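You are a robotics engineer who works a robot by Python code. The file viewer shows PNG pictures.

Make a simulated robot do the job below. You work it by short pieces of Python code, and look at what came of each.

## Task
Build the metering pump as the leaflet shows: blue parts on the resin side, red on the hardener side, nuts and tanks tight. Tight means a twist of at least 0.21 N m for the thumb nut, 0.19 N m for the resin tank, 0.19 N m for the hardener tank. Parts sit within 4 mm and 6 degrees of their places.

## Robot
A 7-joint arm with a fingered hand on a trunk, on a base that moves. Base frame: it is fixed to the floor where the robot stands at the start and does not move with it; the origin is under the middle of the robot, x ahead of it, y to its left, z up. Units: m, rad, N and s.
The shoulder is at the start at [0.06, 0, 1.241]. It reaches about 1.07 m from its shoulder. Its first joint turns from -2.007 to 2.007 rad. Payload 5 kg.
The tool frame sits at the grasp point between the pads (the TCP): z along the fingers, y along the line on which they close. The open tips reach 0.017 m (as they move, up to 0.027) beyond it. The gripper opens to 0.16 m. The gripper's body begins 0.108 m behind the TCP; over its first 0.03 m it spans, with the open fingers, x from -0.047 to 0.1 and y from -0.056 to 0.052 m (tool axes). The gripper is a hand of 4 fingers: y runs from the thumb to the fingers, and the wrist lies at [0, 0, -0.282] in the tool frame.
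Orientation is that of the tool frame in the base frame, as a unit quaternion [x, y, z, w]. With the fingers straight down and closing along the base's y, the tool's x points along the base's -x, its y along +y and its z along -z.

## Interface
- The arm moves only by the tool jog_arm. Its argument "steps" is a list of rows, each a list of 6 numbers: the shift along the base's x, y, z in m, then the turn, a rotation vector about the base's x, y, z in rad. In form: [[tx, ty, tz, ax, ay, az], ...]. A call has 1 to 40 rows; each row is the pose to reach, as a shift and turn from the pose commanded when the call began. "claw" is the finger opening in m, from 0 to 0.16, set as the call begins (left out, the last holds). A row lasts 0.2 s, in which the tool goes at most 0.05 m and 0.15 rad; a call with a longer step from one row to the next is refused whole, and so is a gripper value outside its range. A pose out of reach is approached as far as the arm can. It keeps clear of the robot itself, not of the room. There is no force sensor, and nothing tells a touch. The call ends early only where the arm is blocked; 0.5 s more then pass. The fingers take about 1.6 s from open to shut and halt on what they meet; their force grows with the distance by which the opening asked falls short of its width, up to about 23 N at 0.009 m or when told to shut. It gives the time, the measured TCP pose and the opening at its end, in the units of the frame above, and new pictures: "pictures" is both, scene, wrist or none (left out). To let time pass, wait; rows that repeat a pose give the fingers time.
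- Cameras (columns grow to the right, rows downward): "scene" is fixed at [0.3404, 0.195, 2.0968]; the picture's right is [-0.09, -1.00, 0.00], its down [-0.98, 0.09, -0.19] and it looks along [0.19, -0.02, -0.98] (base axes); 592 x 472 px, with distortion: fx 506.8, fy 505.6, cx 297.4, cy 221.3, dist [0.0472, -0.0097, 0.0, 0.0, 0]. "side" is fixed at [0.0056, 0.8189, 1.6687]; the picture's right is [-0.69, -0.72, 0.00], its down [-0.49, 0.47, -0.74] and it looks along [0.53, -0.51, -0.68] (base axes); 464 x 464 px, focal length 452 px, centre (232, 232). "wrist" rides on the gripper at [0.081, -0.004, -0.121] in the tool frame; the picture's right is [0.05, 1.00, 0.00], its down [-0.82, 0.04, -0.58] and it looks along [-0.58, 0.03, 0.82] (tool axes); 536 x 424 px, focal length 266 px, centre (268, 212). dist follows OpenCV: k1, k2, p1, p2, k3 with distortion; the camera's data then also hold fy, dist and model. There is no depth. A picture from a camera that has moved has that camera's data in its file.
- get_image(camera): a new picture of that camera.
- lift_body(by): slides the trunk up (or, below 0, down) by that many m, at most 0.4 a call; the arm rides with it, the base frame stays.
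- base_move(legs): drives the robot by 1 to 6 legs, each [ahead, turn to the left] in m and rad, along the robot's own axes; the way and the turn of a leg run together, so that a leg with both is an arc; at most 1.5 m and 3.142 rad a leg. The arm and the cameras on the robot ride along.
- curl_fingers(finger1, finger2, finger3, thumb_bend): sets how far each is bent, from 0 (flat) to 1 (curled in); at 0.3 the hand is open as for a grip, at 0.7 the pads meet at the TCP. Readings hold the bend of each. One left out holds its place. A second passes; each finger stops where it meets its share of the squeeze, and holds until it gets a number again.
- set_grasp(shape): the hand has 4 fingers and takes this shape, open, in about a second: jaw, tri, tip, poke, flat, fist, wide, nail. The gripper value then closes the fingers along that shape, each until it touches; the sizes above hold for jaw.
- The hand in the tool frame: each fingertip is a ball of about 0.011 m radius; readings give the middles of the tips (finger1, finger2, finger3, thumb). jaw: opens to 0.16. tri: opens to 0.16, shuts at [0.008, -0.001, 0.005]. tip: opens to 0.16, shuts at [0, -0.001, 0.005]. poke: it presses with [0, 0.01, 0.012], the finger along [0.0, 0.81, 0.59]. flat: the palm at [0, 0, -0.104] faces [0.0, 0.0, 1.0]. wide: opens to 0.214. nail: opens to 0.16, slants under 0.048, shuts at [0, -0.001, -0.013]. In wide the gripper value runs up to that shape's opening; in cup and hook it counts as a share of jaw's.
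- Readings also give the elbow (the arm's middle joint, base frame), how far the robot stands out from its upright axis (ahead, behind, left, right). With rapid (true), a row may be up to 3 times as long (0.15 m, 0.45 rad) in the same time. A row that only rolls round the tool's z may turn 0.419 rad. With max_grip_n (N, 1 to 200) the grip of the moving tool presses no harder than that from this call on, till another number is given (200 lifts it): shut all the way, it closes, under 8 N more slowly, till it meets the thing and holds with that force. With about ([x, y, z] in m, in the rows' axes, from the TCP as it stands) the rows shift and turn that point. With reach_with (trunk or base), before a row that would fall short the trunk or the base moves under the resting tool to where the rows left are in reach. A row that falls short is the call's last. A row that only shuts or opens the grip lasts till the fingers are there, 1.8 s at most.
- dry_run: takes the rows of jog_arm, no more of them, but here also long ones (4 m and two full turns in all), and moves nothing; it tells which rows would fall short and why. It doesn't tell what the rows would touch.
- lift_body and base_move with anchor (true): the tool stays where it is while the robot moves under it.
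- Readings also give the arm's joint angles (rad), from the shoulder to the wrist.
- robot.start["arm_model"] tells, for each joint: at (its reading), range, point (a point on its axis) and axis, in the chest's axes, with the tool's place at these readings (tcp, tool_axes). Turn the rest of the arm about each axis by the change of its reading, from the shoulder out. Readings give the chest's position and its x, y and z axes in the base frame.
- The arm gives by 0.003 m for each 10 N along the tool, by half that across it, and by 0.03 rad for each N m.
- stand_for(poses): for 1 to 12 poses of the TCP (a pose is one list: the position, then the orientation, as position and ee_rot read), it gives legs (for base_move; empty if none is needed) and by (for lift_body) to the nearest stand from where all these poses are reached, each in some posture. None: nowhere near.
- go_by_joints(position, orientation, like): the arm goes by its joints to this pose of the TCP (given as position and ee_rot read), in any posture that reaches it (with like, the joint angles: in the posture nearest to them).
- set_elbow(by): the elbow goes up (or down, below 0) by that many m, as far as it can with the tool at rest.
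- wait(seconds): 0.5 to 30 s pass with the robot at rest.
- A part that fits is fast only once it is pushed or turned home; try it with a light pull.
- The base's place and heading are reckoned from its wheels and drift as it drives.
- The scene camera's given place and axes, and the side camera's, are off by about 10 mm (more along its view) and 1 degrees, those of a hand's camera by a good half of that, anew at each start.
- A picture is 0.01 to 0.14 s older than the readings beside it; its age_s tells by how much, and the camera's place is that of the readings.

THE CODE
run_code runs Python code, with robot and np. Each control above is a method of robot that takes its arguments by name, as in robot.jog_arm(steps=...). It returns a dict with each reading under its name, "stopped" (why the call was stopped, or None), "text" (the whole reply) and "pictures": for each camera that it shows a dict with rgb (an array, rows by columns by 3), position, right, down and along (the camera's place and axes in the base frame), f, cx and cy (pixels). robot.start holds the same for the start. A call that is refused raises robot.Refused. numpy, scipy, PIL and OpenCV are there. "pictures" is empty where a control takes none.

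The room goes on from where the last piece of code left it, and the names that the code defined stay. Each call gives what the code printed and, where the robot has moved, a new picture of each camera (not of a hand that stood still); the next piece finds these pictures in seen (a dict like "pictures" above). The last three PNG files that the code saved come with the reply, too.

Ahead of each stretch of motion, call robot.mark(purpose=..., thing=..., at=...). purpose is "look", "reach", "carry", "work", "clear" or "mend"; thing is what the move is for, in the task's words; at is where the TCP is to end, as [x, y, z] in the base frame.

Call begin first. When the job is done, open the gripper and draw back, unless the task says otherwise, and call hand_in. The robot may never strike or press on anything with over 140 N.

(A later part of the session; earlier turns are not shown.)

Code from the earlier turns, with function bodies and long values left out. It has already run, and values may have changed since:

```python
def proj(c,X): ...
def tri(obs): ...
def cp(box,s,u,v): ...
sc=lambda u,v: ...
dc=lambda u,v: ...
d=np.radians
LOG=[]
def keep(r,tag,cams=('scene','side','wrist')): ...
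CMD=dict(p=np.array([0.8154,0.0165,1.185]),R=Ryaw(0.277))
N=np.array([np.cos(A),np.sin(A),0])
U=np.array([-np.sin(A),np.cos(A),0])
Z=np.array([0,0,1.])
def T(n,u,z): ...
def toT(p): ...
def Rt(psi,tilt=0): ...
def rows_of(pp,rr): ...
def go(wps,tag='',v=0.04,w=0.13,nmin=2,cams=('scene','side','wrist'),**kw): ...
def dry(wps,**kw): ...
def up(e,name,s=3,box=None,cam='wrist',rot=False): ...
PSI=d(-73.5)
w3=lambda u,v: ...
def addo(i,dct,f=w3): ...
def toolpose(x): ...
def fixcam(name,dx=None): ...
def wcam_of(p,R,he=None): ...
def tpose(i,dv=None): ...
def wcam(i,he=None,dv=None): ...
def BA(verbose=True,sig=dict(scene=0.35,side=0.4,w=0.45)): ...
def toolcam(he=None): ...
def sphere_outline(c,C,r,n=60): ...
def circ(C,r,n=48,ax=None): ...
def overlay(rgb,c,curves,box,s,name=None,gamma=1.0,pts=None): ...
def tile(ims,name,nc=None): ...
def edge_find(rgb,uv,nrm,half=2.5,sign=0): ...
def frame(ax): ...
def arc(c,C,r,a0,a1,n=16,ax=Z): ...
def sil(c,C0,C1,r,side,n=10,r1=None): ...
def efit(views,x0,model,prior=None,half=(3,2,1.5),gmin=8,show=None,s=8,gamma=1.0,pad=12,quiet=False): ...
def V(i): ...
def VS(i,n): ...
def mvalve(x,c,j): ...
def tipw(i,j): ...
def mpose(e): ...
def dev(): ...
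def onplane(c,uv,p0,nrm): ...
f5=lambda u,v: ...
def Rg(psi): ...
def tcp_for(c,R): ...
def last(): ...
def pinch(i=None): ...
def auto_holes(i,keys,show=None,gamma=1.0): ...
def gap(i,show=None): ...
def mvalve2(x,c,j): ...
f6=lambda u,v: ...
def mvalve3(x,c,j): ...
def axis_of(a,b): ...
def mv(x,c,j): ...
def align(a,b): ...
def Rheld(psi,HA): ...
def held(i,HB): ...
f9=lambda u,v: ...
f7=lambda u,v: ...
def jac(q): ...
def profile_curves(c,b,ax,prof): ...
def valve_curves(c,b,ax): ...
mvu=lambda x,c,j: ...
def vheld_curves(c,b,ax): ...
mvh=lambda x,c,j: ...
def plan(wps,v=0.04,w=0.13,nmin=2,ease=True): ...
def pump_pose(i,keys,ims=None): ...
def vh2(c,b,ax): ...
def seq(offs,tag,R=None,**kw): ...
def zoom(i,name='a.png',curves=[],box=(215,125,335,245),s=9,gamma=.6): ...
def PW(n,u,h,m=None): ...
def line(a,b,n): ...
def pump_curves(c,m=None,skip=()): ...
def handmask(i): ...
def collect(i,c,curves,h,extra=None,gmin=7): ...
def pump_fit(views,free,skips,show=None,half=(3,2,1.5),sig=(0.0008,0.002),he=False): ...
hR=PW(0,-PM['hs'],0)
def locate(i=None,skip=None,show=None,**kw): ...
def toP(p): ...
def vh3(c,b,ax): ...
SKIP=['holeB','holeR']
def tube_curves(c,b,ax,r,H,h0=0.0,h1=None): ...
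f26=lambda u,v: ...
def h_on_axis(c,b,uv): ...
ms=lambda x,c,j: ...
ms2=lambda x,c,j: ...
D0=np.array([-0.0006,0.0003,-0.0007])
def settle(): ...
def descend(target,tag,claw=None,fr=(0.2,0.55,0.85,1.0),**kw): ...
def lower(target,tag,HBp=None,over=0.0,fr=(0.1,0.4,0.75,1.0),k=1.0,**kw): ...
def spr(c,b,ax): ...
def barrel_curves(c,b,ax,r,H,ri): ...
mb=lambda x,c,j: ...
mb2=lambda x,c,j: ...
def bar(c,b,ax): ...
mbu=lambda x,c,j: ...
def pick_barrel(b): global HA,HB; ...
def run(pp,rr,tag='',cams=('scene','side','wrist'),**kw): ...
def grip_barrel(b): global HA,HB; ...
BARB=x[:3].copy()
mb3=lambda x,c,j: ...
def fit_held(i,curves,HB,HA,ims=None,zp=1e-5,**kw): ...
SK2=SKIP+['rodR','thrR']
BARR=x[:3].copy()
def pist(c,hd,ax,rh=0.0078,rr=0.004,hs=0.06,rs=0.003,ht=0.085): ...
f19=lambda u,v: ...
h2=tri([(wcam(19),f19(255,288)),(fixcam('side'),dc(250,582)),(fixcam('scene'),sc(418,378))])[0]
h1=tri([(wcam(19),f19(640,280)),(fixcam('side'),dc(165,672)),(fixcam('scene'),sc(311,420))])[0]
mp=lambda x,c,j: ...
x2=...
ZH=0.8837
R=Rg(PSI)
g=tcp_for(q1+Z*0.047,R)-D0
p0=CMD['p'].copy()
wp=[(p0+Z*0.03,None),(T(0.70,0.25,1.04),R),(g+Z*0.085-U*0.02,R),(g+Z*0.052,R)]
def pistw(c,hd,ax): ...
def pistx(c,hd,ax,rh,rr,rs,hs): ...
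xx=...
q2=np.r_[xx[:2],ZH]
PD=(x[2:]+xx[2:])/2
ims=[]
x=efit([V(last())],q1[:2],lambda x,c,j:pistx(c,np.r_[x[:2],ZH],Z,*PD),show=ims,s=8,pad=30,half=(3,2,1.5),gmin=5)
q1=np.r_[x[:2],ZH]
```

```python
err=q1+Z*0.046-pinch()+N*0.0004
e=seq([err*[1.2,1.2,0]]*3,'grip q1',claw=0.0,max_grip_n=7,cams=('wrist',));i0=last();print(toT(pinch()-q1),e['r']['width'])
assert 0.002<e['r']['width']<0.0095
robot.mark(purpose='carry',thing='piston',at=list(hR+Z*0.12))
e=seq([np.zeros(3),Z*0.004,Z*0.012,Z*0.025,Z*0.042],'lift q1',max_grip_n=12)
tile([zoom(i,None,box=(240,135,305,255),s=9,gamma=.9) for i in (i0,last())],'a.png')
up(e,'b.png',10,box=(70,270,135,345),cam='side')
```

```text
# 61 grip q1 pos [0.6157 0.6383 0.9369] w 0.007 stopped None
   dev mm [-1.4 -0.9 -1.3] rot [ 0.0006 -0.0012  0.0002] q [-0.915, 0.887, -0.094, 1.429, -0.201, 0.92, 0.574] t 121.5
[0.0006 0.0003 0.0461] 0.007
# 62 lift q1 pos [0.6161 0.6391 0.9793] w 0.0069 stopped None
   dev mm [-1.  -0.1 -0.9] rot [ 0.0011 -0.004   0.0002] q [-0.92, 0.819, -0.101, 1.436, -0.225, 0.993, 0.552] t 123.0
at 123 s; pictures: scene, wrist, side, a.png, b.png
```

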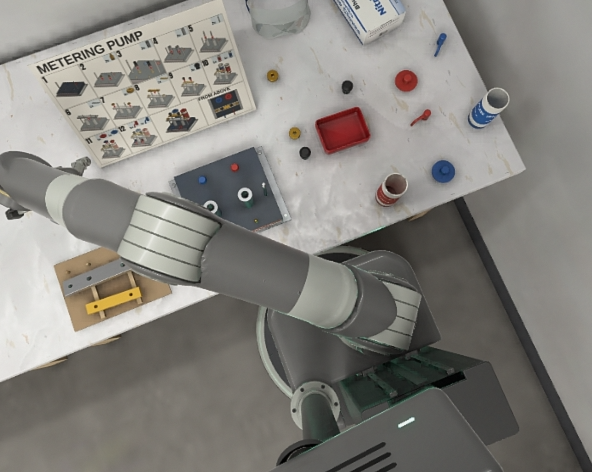

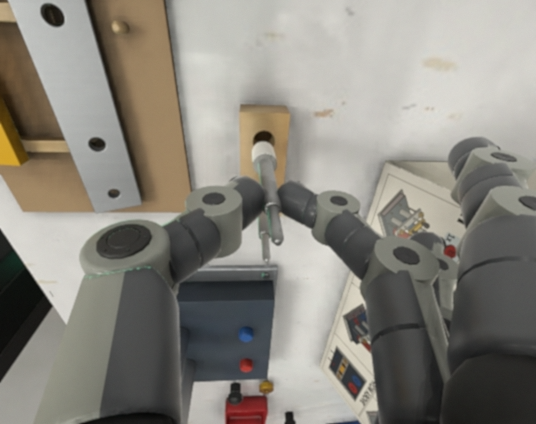

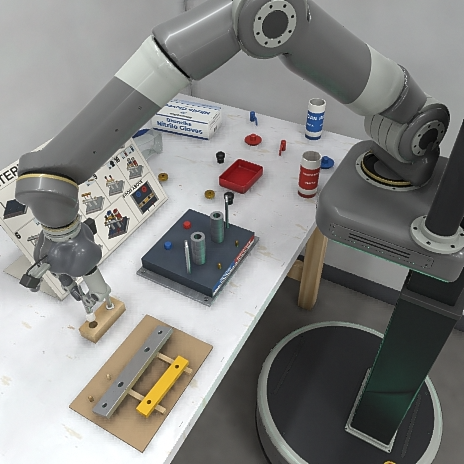

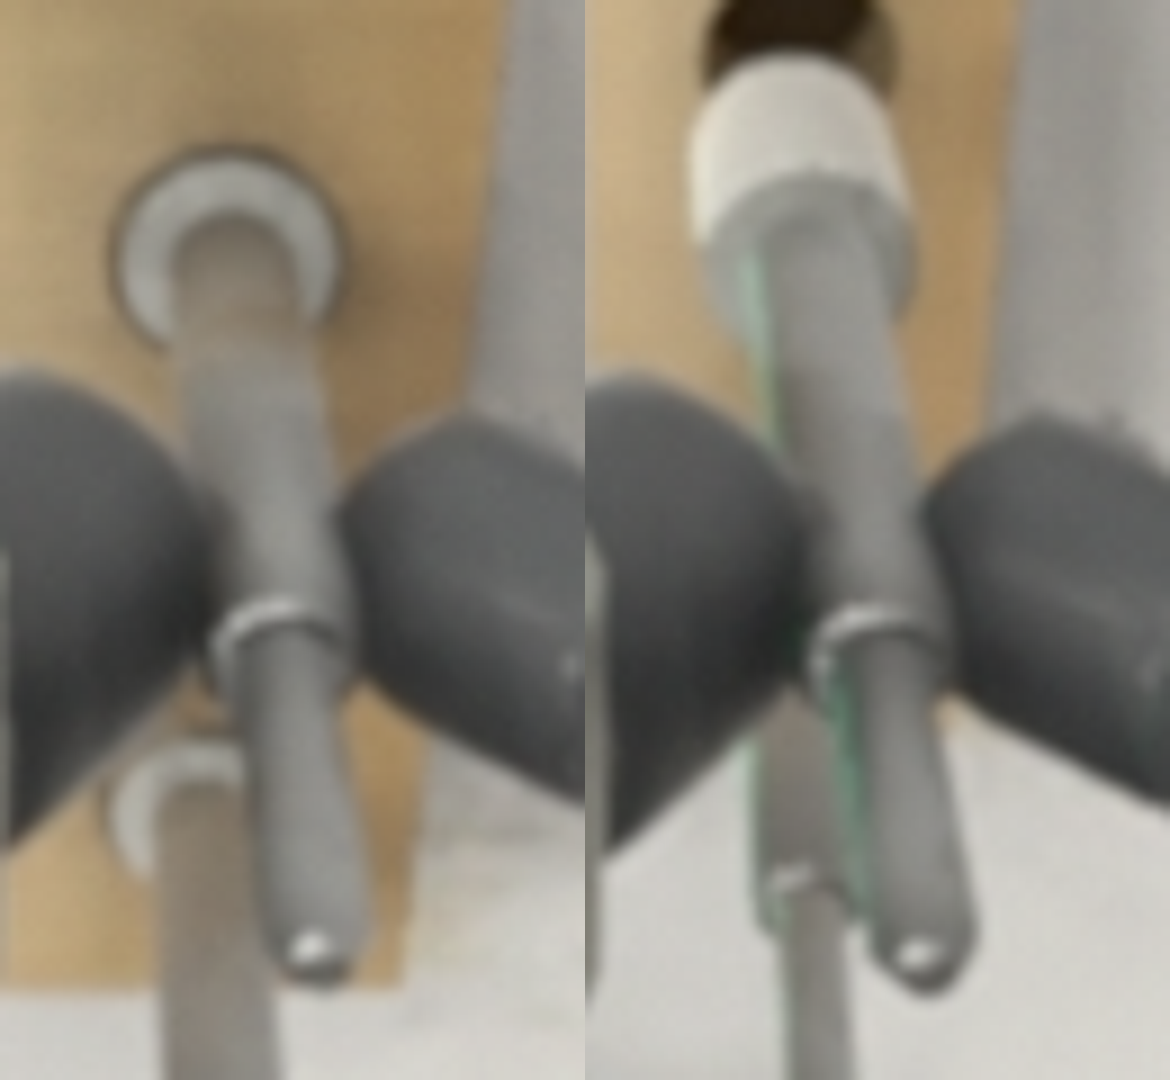

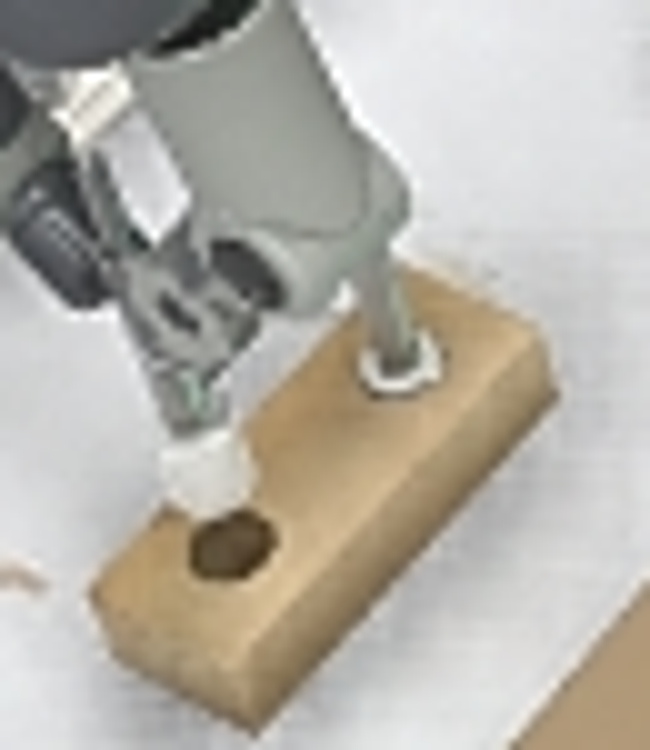

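```python
def pistf(c,hd,ax,ht,Lh=None,rh=0.008):
    L=[arc(c,hd,rh,-75,75,12,ax),sil(c,hd+ax*0.012,hd+ax*0.028,.0048,1,6),sil(c,hd+ax*0.012,hd+ax*0.028,.0048,-1,6),sil(c,hd+ax*0.066,hd+ax*0.077,.0029,1,6),sil(c,hd+ax*0.066,hd+ax*0.077,.0029,-1,6),arc(c,hd+ax*ht,0.0016,130,230,6,ax)]
    if Lh: L+=[arc(c,hd-ax*Lh,rh,-75,75,14,ax),sil(c,hd-ax*(Lh-0.003),hd-ax*0.002,rh,1,6),sil(c,hd-ax*(Lh-0.003),hd-ax*0.002,rh,-1,6)]
    return L
ims=[]
x=efit([V(60)],[*q1[:2],0.082],lambda x,c,j:pistf(c,np.r_[x[:2],ZH],Z,x[2]),show=ims,s=8,half=(2,1.5),gmin=5);HT=x[2]
x=efit([V(61)],[*q1,0,0],lambda x,c,j:pistf(c,x[:3],axis_of(x[3],x[4]),HT),show=ims,s=8,half=(3,2,1.5),gmin=5,prior=[1,1,1e-5,.2,.2])
p,Rm=tpose(61);HD=Rm.inv().apply(x[:3]-p);HA=Rm.inv().apply(axis_of(x[3],x[4]));print(HD,HA)
x=efit([(LOG[62]['pics']['wrist']['rgb'],toolcam())],[HD[0]-0.001,HD[1]-0.001,HD[2],0.01,0.085,0.022,0.008],lambda x,c,j:pistf(c,x[:3],frame([x[3],x[4],-1]),HT,x[5],x[6]),show=ims,s=8,half=(3,2,1.5),gmin=5,prior=[1,1,1e-5,.2,.2,1,1])
HD=x[:3];HA=frame([x[3],x[4],-1]);LH=x[5];RH=x[6];HB=HD-HA*LH;print(HB,HA);tile(ims,'a.png')
```

```text
fit [0.6165 0.6377 0.082 ] sd mm [0.08 0.09 0.15] med px 0.3
fit [0.6157 0.6377 0.8837 0.002  0.008 ] sd mm [0.1  0.1  0.01 1.82 1.83] med px 0.12
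[-0.     -0.0044  0.0532] [ 0.0069  0.061  -0.9981]
fit [-0.0015 -0.0044  0.0532  0.0219  0.0745  0.0255  0.0087] sd mm [0.18 0.06 0.01 2.49 1.14 0.52 0.1 ] med px 0.14
[-0.0021 -0.0063  0.0786] [ 0.0218  0.0742 -0.997 ]
at 123 s; pictures: a.png
```

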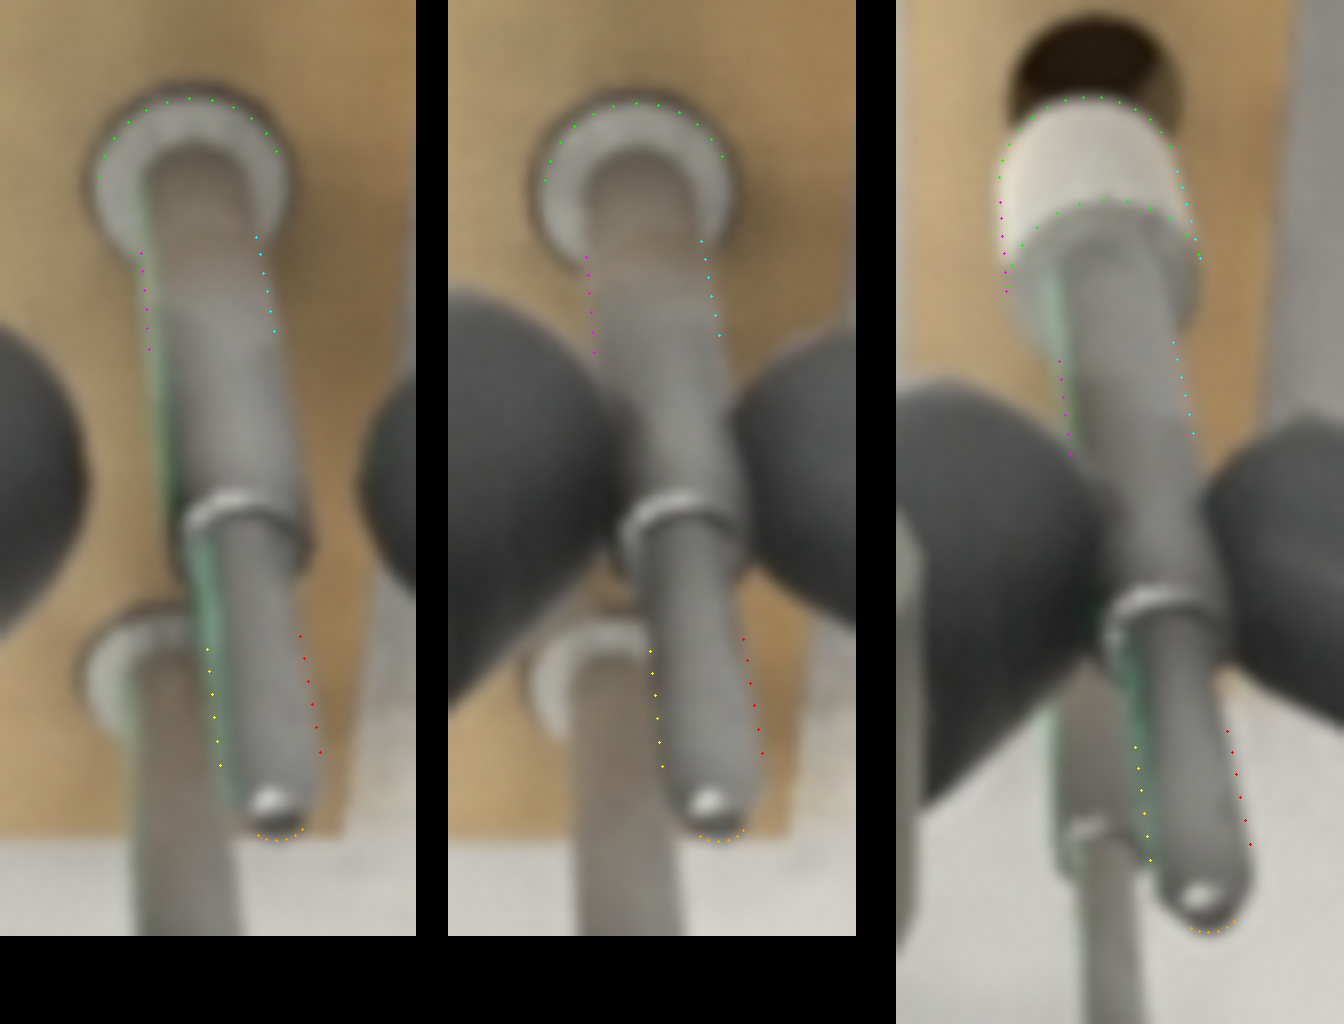

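```python
def lin(rgb): return 255*(rgb/255.)**2.2
def efitL(views,x0,model,show=None,s=8,gamma=1.0,pad=12,**kw):
    x=efit([(lin(r),c) for r,c in views],x0,model,**kw)
    if show is not None:
        for j,(rgb,c) in enumerate(views):
            cv=model(x,c,j);uv=np.vstack([proj(c,a) for a in cv]);lo=uv.min(0)-pad;hi=uv.max(0)+pad
            show.append(overlay(rgb,c,cv,(*lo,*hi),s,gamma=gamma))
    return x
def VT(i): return (LOG[i]['pics']['wrist']['rgb'],toolcam())
ims=[]
x=efitL([V(61)],[*q1[:2],0.082,0.008],lambda x,c,j:pistf(c,np.r_[x[:2],ZH],Z,x[2],None,x[3]),half=(2,1.5),gmin=3);HT=x[2]
x=efitL([VT(62)],[-0.001,-0.0044,0.0532,0.01,0.075,0.025,0.0082],lambda x,c,j:pistf(c,x[:3],frame([x[3],x[4],-1]),HT,x[5],x[6]),show=ims,s=8,half=(2,1.5),gmin=3,prior=[1,1,1e-5,.2,.2,1,1])
x_=efitL([V(58)],[*BARR[:2],0.016,0.0087],lambda x,c,j:[arc(c,np.r_[x[:2],BARR[2]+0.0745],x[2],0,345,24),arc(c,np.r_[x[:2],BARR[2]+0.0745],x[3],0,345,24)],half=(2,1.5),gmin=2)
HD=x[:3];HA=frame([x[3],x[4],-1]);LH=x[5];RH=x[6];HB=HD-HA*LH;print(HB,HA)
topR=BARR+Z*0.0745;topB=BARB+Z*0.0745
R=Rheld(d(-78),HA);g=topR+Z*0.008-R.apply(HB)-D0
p0=CMD['p'].copy()
wp=[(p0+Z*0.06,None),(T(0.73,0.33,1.09),R),(g+Z*0.035+U*0.06+N*0.02,R),(g+Z*0.025,R),(g,R)]
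e=go(wp,'piston over R')
SK2=SKIP+['rodR','thrR'];locate(skip=SK2)
p,Rm=tpose(last());c=wcam(last());print(toP(held(last(),HB)),toP(topR),toT(Rm.apply(HA)),dev())
zoom(last(),'a.png',pistf(c,held(last(),HD),Rm.apply(HA),HT,LH,RH)+[circ(topR,0.016),circ(topR,0.0087)],box=(230,110,310,250),s=11,gamma=.8)
```

```text
fit [0.6157 0.6382 0.0822 0.0075] sd mm [0.16 0.35 0.43 0.32] med px 0.23
fit [-0.0014 -0.0045  0.0532  0.0193  0.0767  0.024   0.0086] sd mm [0.17 0.06 0.01 2.51 1.18 0.49 0.1 ] med px 0.13
fit [0.6142 0.2843 0.016  0.0089] sd mm [0.05 0.05 0.05 0.04] med px 0.06
[-0.0019 -0.0063  0.0771] [ 0.0193  0.0764 -0.9969]
# 63 piston over R pos [0.618  0.285  1.0558] w 0.0066 stopped None
   dev mm [ 2.8  0.5 -1.5] rot [0.001  0.0006 0.0019] q [-0.644, 0.093, -0.244, 2.386, -0.166, 0.684, 0.283] t 126.1
loc 63 dv [-0.2 -0.4  0.6  0.1  0.5 -0.8] n 138 med 0.12
[ 0.0022 -0.0423  0.0825] [ 0.     -0.0413  0.0745] [ 0.0022 -0.0009  1.    ] [ 0.002  -0.0001 -0.0007]
at 126 s; pictures: scene, wrist, side, a.png
```

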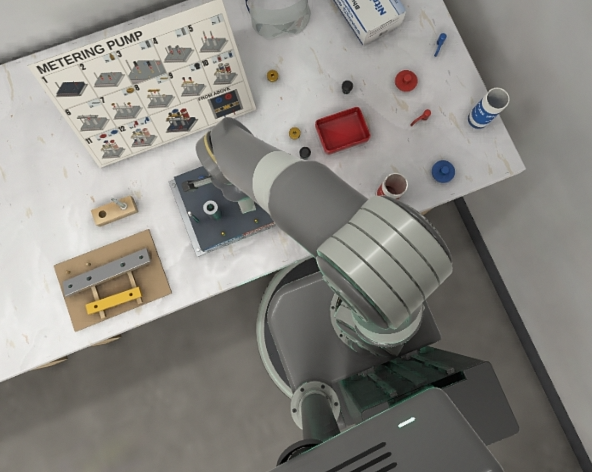

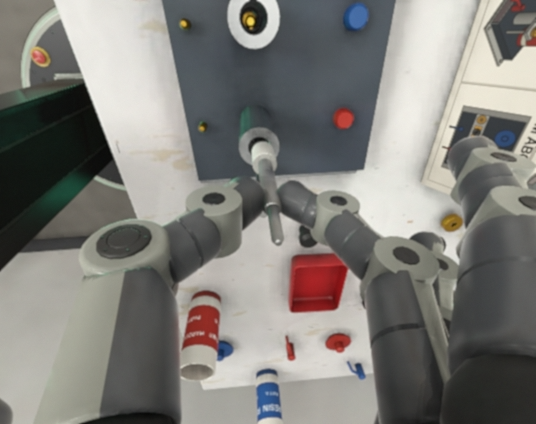

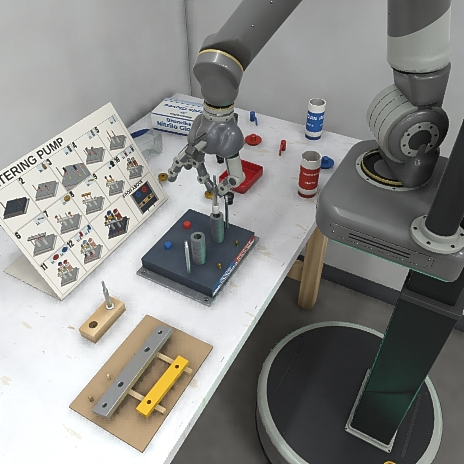

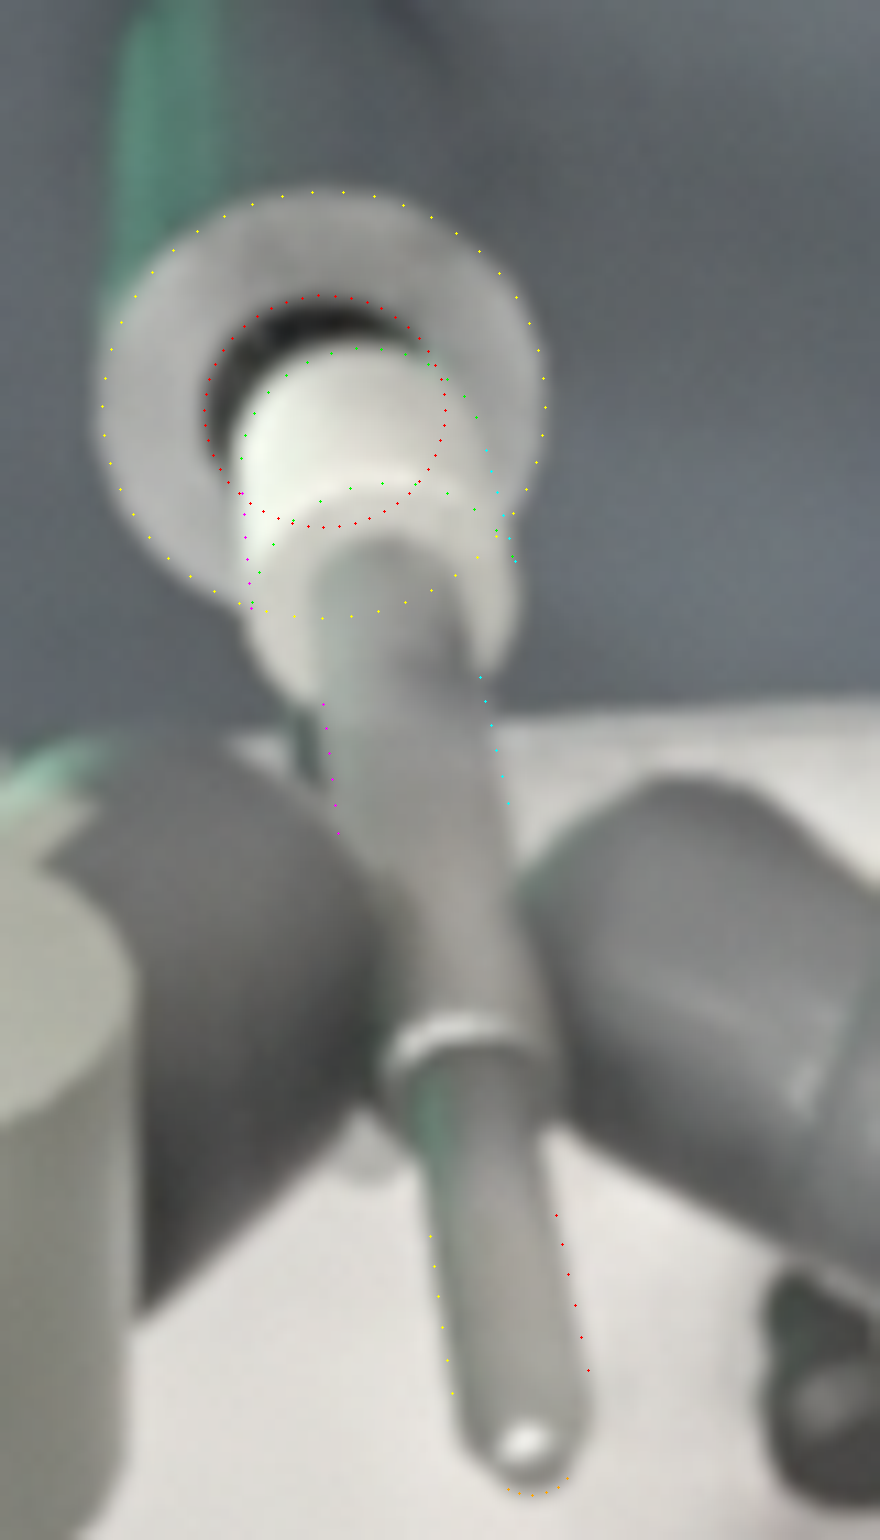

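```python
def pist_meas(top,skip,name='a.png'):
    global HD,HA,HB
    i=last();locate(skip=skip)
    x=efitL([VT(i)],[*HD,HA[0]/-HA[2],HA[1]/-HA[2]],lambda x,c,j:pistf(c,x[:3],frame([x[3],x[4],-1]),HT,LH,RH),half=(2,1.5),gmin=3,prior=[1,1,1e-5,.2,.2],quiet=True)
    HD=x[:3];HA=frame([x[3],x[4],-1]);HB=HD-HA*LH
    t=efitL([V(i)],top[:2],lambda x,c,j:[arc(c,np.r_[x,top[2]],0.016,-125,125,30)],half=(2,1.5),gmin=2,quiet=True);t=np.r_[t,top[2]]
    p,Rm=tpose(i);c=wcam(i);print('HB',HB,HA,'barrel top',toP(t),'off',(1000*toT(held(i,HB)-t)).round(2),'axis',toT(Rm.apply(HA)),'dev',(1000*dev()).round(1),LOG[i]['r']['width'])
    im=zoom(i,name,pistf(c,held(i,HD),Rm.apply(HA),HT,LH,RH)+[circ(t,0.016),circ(t,0.009)],box=(232,115,300,200),s=14,gamma=.8)
    return t
t=pist_meas(topR,SK2)
e=lower(t+Z*0.002,'piston near R',fr=(0.3,0.7,1.0),k=0.6,cams=('wrist','side'))
t=pist_meas(topR,SK2)
```

```text
loc 63 dv [-0.2 -0.4  0.6  0.1  0.5 -0.8] n 138 med 0.12
HB [-0.002  -0.0066  0.0771] [ 0.0203  0.0789 -0.9967] barrel top [-0.0002 -0.0412  0.0745] off [ 2.2  -1.22  7.98] axis [ 0.0047 -0.      1.    ] dev [ 2.  -0.1 -0.7] 0.0066
# 64 piston near R pos [0.6142 0.2839 1.0504] w 0.0066 stopped None
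   dev mm [ 0.5 -1.1 -1. ] rot [0.001  0.0006 0.0019] q [-0.646, 0.099, -0.241, 2.4, -0.157, 0.66, 0.293] t 127.1
loc 64 dv [ 0.1  0.4 -0.2  0.9  0.6 -0.2] n 135 med 0.09
HB [-0.0022 -0.0066  0.0771] [ 0.0219  0.0788 -0.9967] barrel top [-0.0002 -0.0413  0.0745] off [-1.44 -0.56  1.84] axis [0.0042 0.0014 1.    ] dev [-0.1 -0.8 -0.9] 0.0066
at 127 s; pictures: scene, wrist, side, a.png
```

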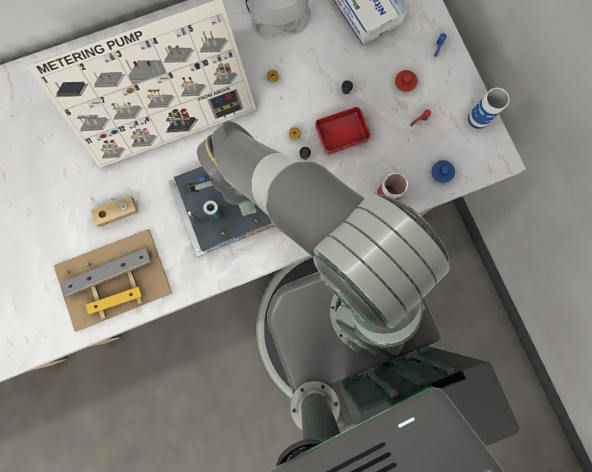

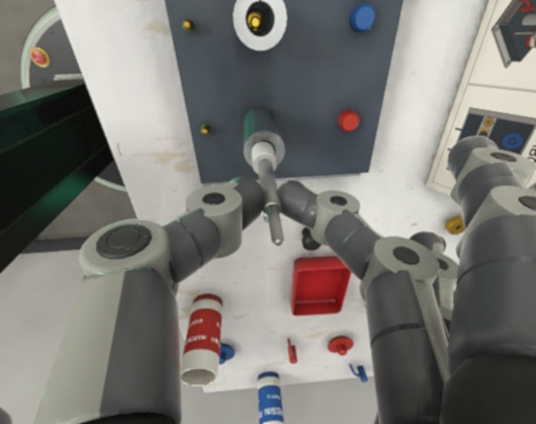

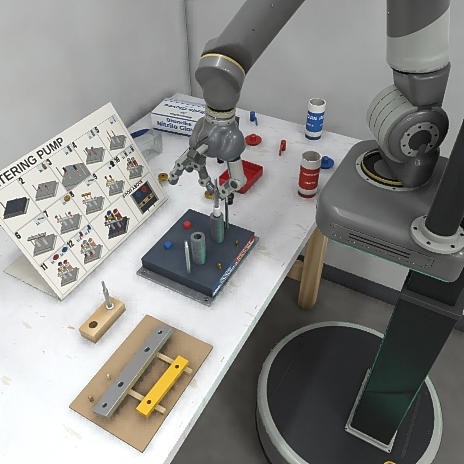

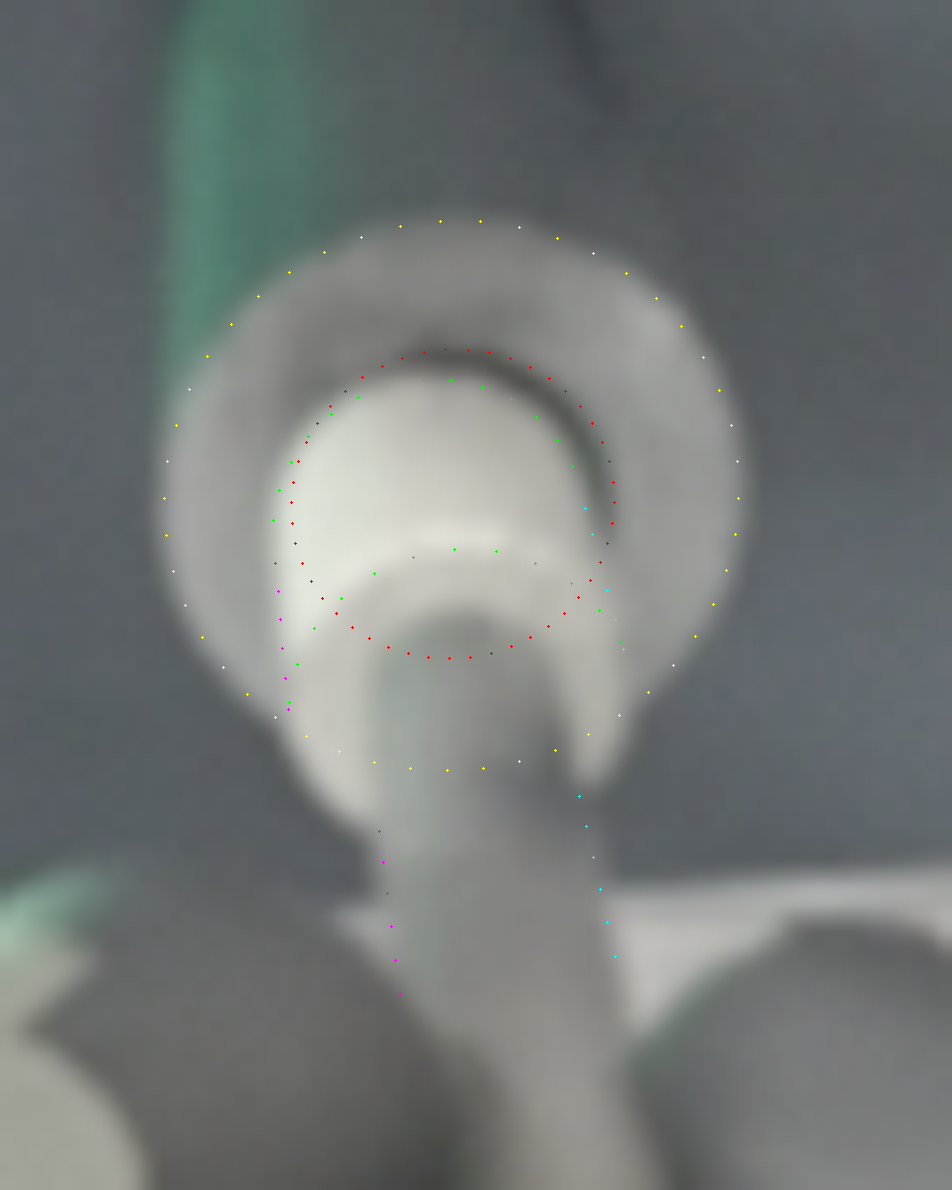

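```python
o=t-held(last(),HB)
e=seq([o*[1,1,0]-Z*0.0005]*2,'nudge',cams=('wrist',))
t=pist_meas(topR,SK2)
```

```text
# 65 nudge pos [0.6148 0.2854 1.0511] w 0.0066 stopped None
   dev mm [-0.1 -0.5  0.2] rot [0.001  0.0006 0.0019] q [-0.646, 0.105, -0.241, 2.396, -0.155, 0.66, 0.291] t 127.6
loc 65 dv [ 0.3  0.2 -0.5  0.7  0.4 -0.8] n 136 med 0.11
HB [-0.0023 -0.0065  0.0771] [ 0.0229  0.0785 -0.9967] barrel top [-0.0001 -0.0414  0.0745] off [0.36 0.04 1.88] axis [0.0047 0.0024 1.    ] dev [ 0.3 -0.6 -0.3] 0.0066
at 128 s; pictures: scene, wrist, side, a.png
```

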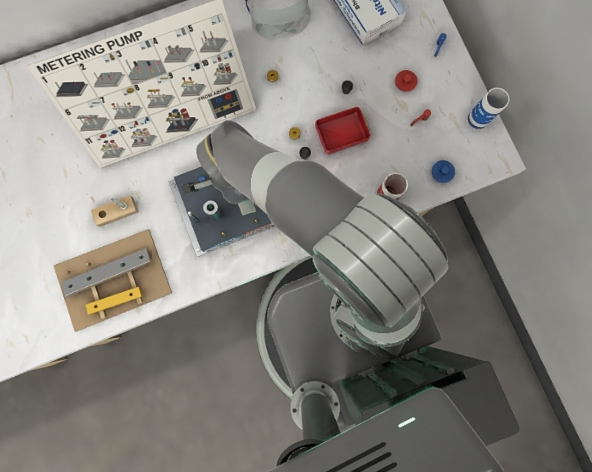

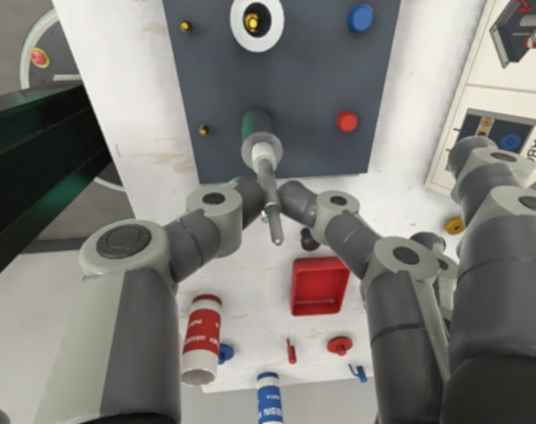

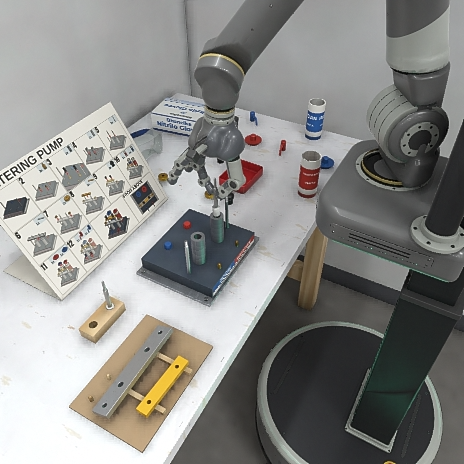

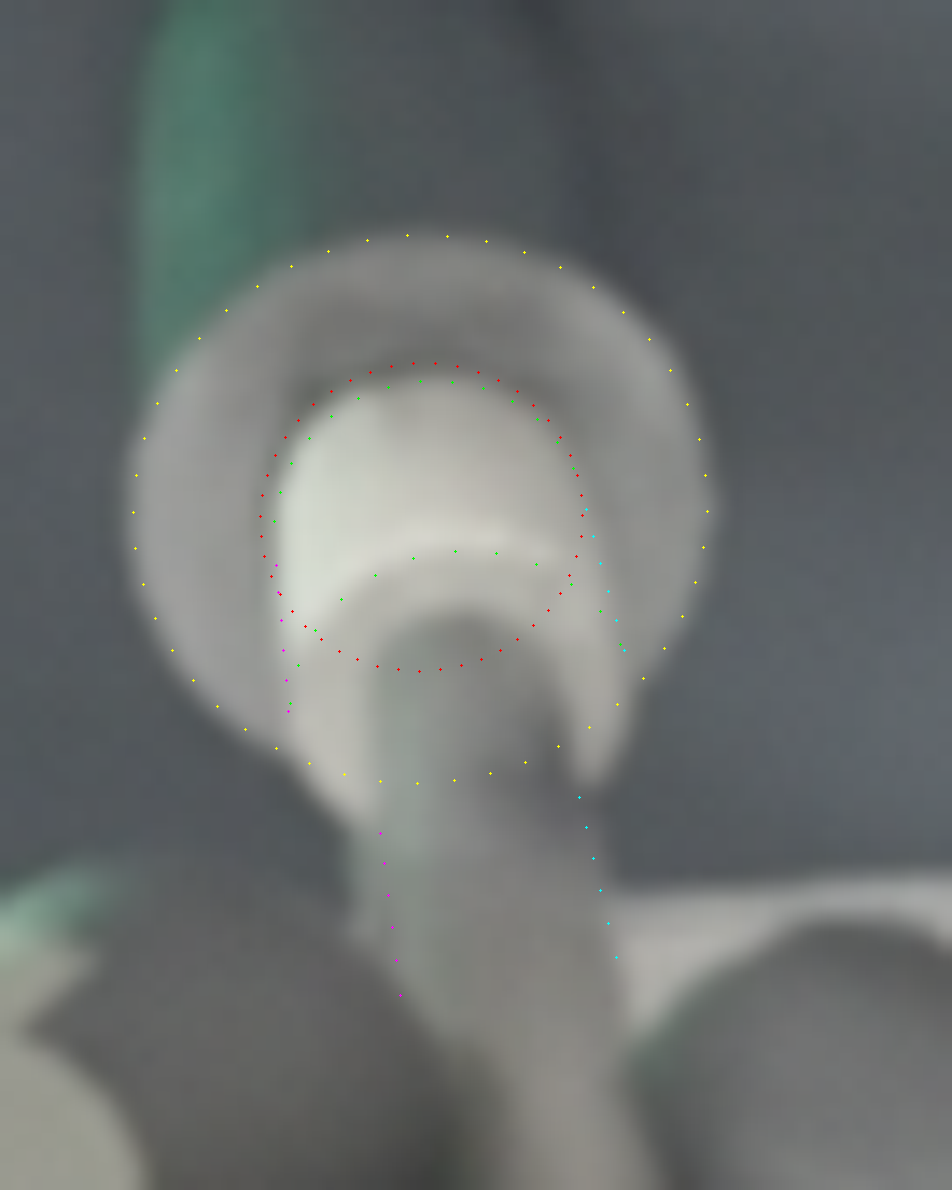

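```python
import inspect
robot.mark(purpose='carry',thing='piston into the hardener barrel',at=list(CMD['p']-Z*0.026))
o=-0.0003*N
e=seq([o-Z*0.001,o-Z*0.003,o-Z*0.006,o-Z*0.010],'p1 in1')
i=last();locate(skip=SK2)
p,Rm=tpose(i);c=wcam(i)
print('head bottom',toP(held(i,HB)),'top',toP(topR),LOG[i]['r']['width'])
zoom(i,'a.png',pistf(c,held(i,HD),Rm.apply(HA),HT,LH,RH)+[circ(topR,0.016),circ(topR,0.009)],box=(232,115,300,200),s=12,gamma=.8);
```

```text
# 66 p1 in1 pos [0.614  0.2837 1.0394] w 0.0066 stopped None
   dev mm [-0.6 -2.1 -1.5] rot [0.001  0.0006 0.0019] q [-0.642, 0.127, -0.237, 2.409, -0.134, 0.62, 0.293] t 128.7
loc 66 dv [-0.3  0.3 -0.4  0.   0.7 -0.3] n 126 med 0.1
head bottom [-0.0014 -0.0423  0.0651] top [ 0.     -0.0413  0.0745] 0.0066
at 129 s; pictures: scene, wrist, side, a.png
```

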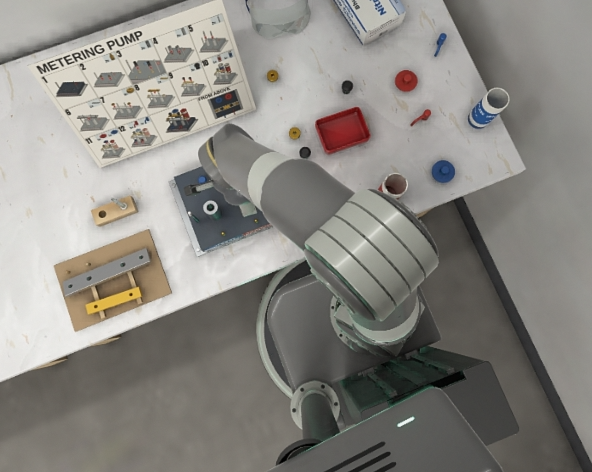

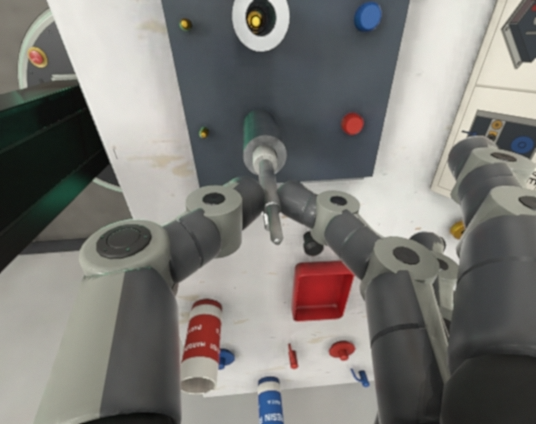

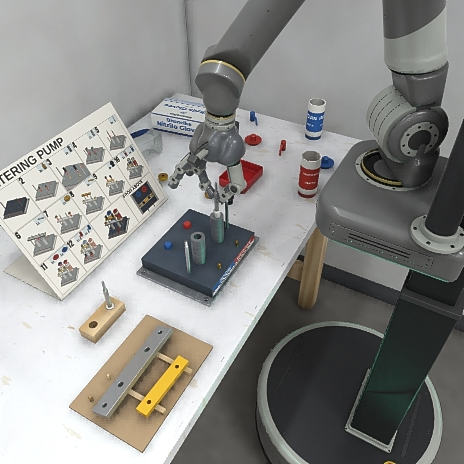

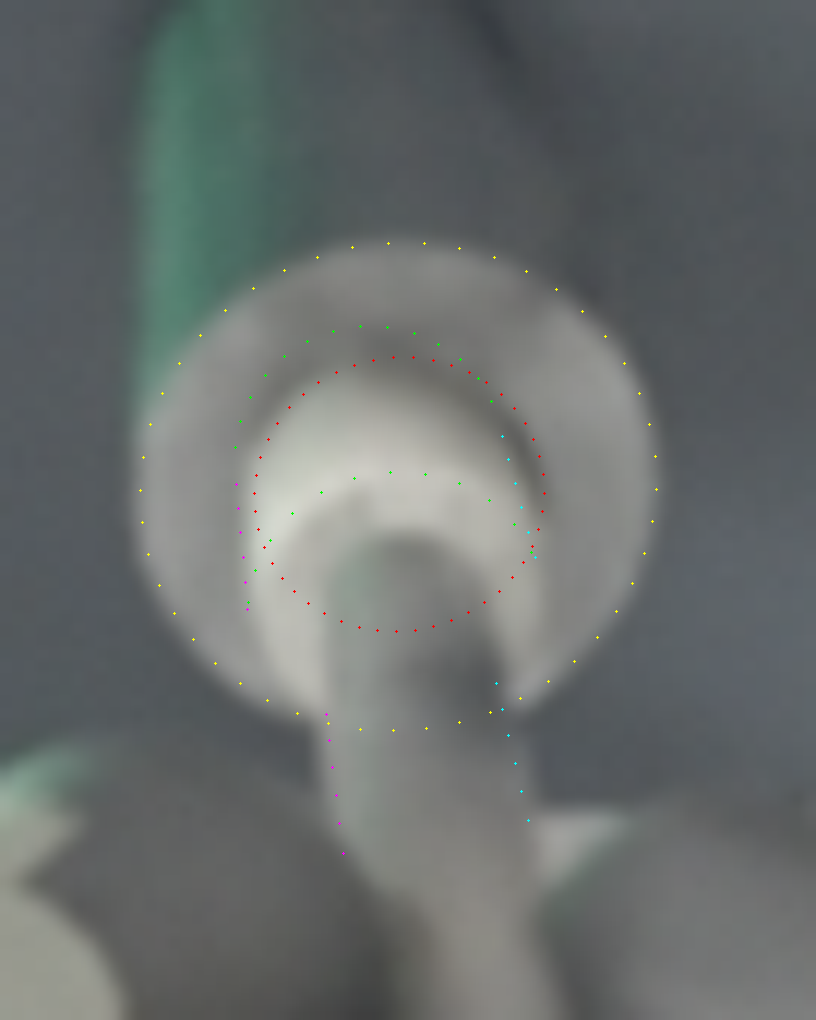

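```python
o=0.0007*N+0.0003*U
e=seq([o-Z*0.003,o-Z*0.008,o-Z*0.013,o-Z*0.016],'p1 in2')
i=last();locate(skip=SK2)
p,Rm=tpose(i);c=wcam(i)
print('head bottom',toP(held(i,HB)),'top',toP(topR),LOG[i]['r']['width'])
zoom(i,'a.png',pistf(c,held(i,HD),Rm.apply(HA),HT,LH,RH)+[circ(topR,0.016),circ(topR,0.009)],box=(225,125,315,255),s=8,gamma=.8);
```

```text
# 67 p1 in2 pos [0.6152 0.2855 1.0254] w 0.0066 stopped None
   dev mm [ 0.  -0.8  0.5] rot [0.001  0.0006 0.0019] q [-0.632, 0.169, -0.23, 2.412, -0.099, 0.567, 0.29] t 129.9
loc 67 dv [ 0.4  0.1 -1.2 -0.3  0.7 -0.4] n 121 med 0.1
head bottom [ 0.0004 -0.0414  0.05  ] top [ 0.     -0.0413  0.0745] 0.0066
at 130 s; pictures: scene, wrist, side, a.png
```

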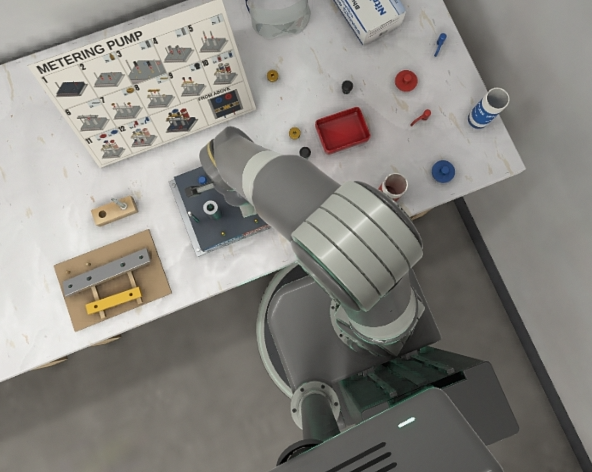

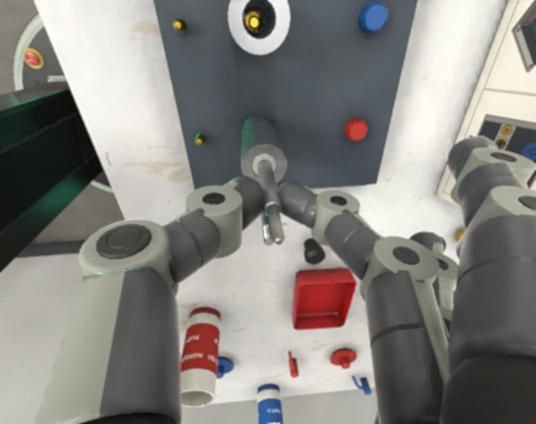

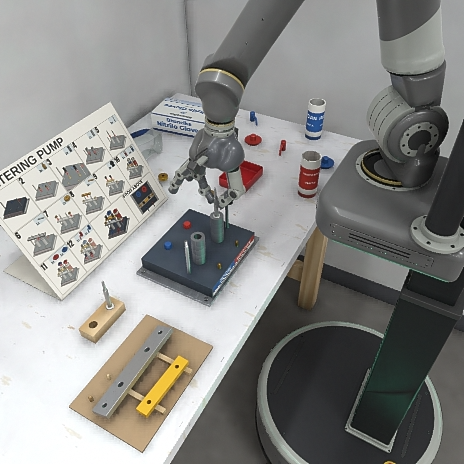

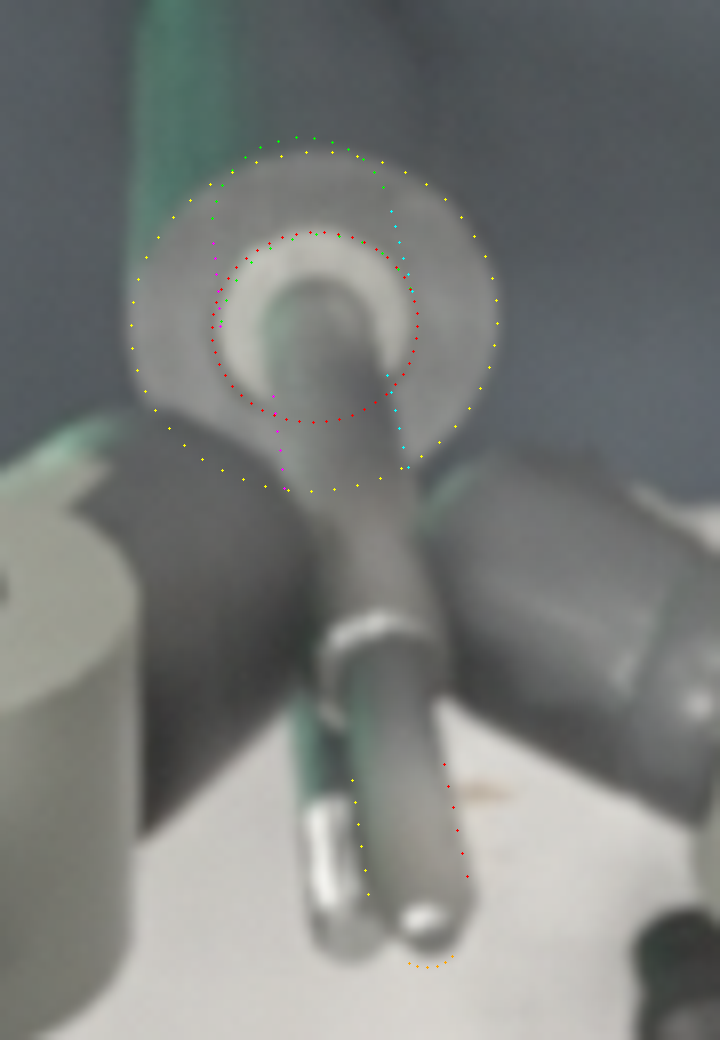

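```python
e=seq([-Z*0.0015,-Z*0.003],'p1 in3')
i=last();locate(skip=SK2)
p,Rm=tpose(i);c=wcam(i)
print('head bottom',toP(held(i,HB)),'top',toP(topR),LOG[i]['r']['width'])
a=zoom(i,None,pistf(c,held(i,HD),Rm.apply(HA),HT,LH,RH)+[circ(topR,0.016),circ(topR,0.009)],box=(225,125,315,255),s=8,gamma=.8)
b=zoom(i,None,[],box=(225,125,315,255),s=8,gamma=.8)
tile([a,b],'a.png')
```

```text
# 68 p1 in3 pos [0.6141 0.2846 1.0214] w 0.0066 stopped None
   dev mm [-1.1 -1.7 -0.5] rot [0.001  0.0006 0.0019] q [-0.632, 0.176, -0.229, 2.414, -0.093, 0.555, 0.291] t 130.5
loc 68 dv [-0.1  0.4 -0.5  0.2  1.  -1.2] n 118 med 0.1
head bottom [-0.0006 -0.0412  0.0468] top [ 0.     -0.0413  0.0745] 0.0066
at 131 s; pictures: scene, wrist, side, a.png
```

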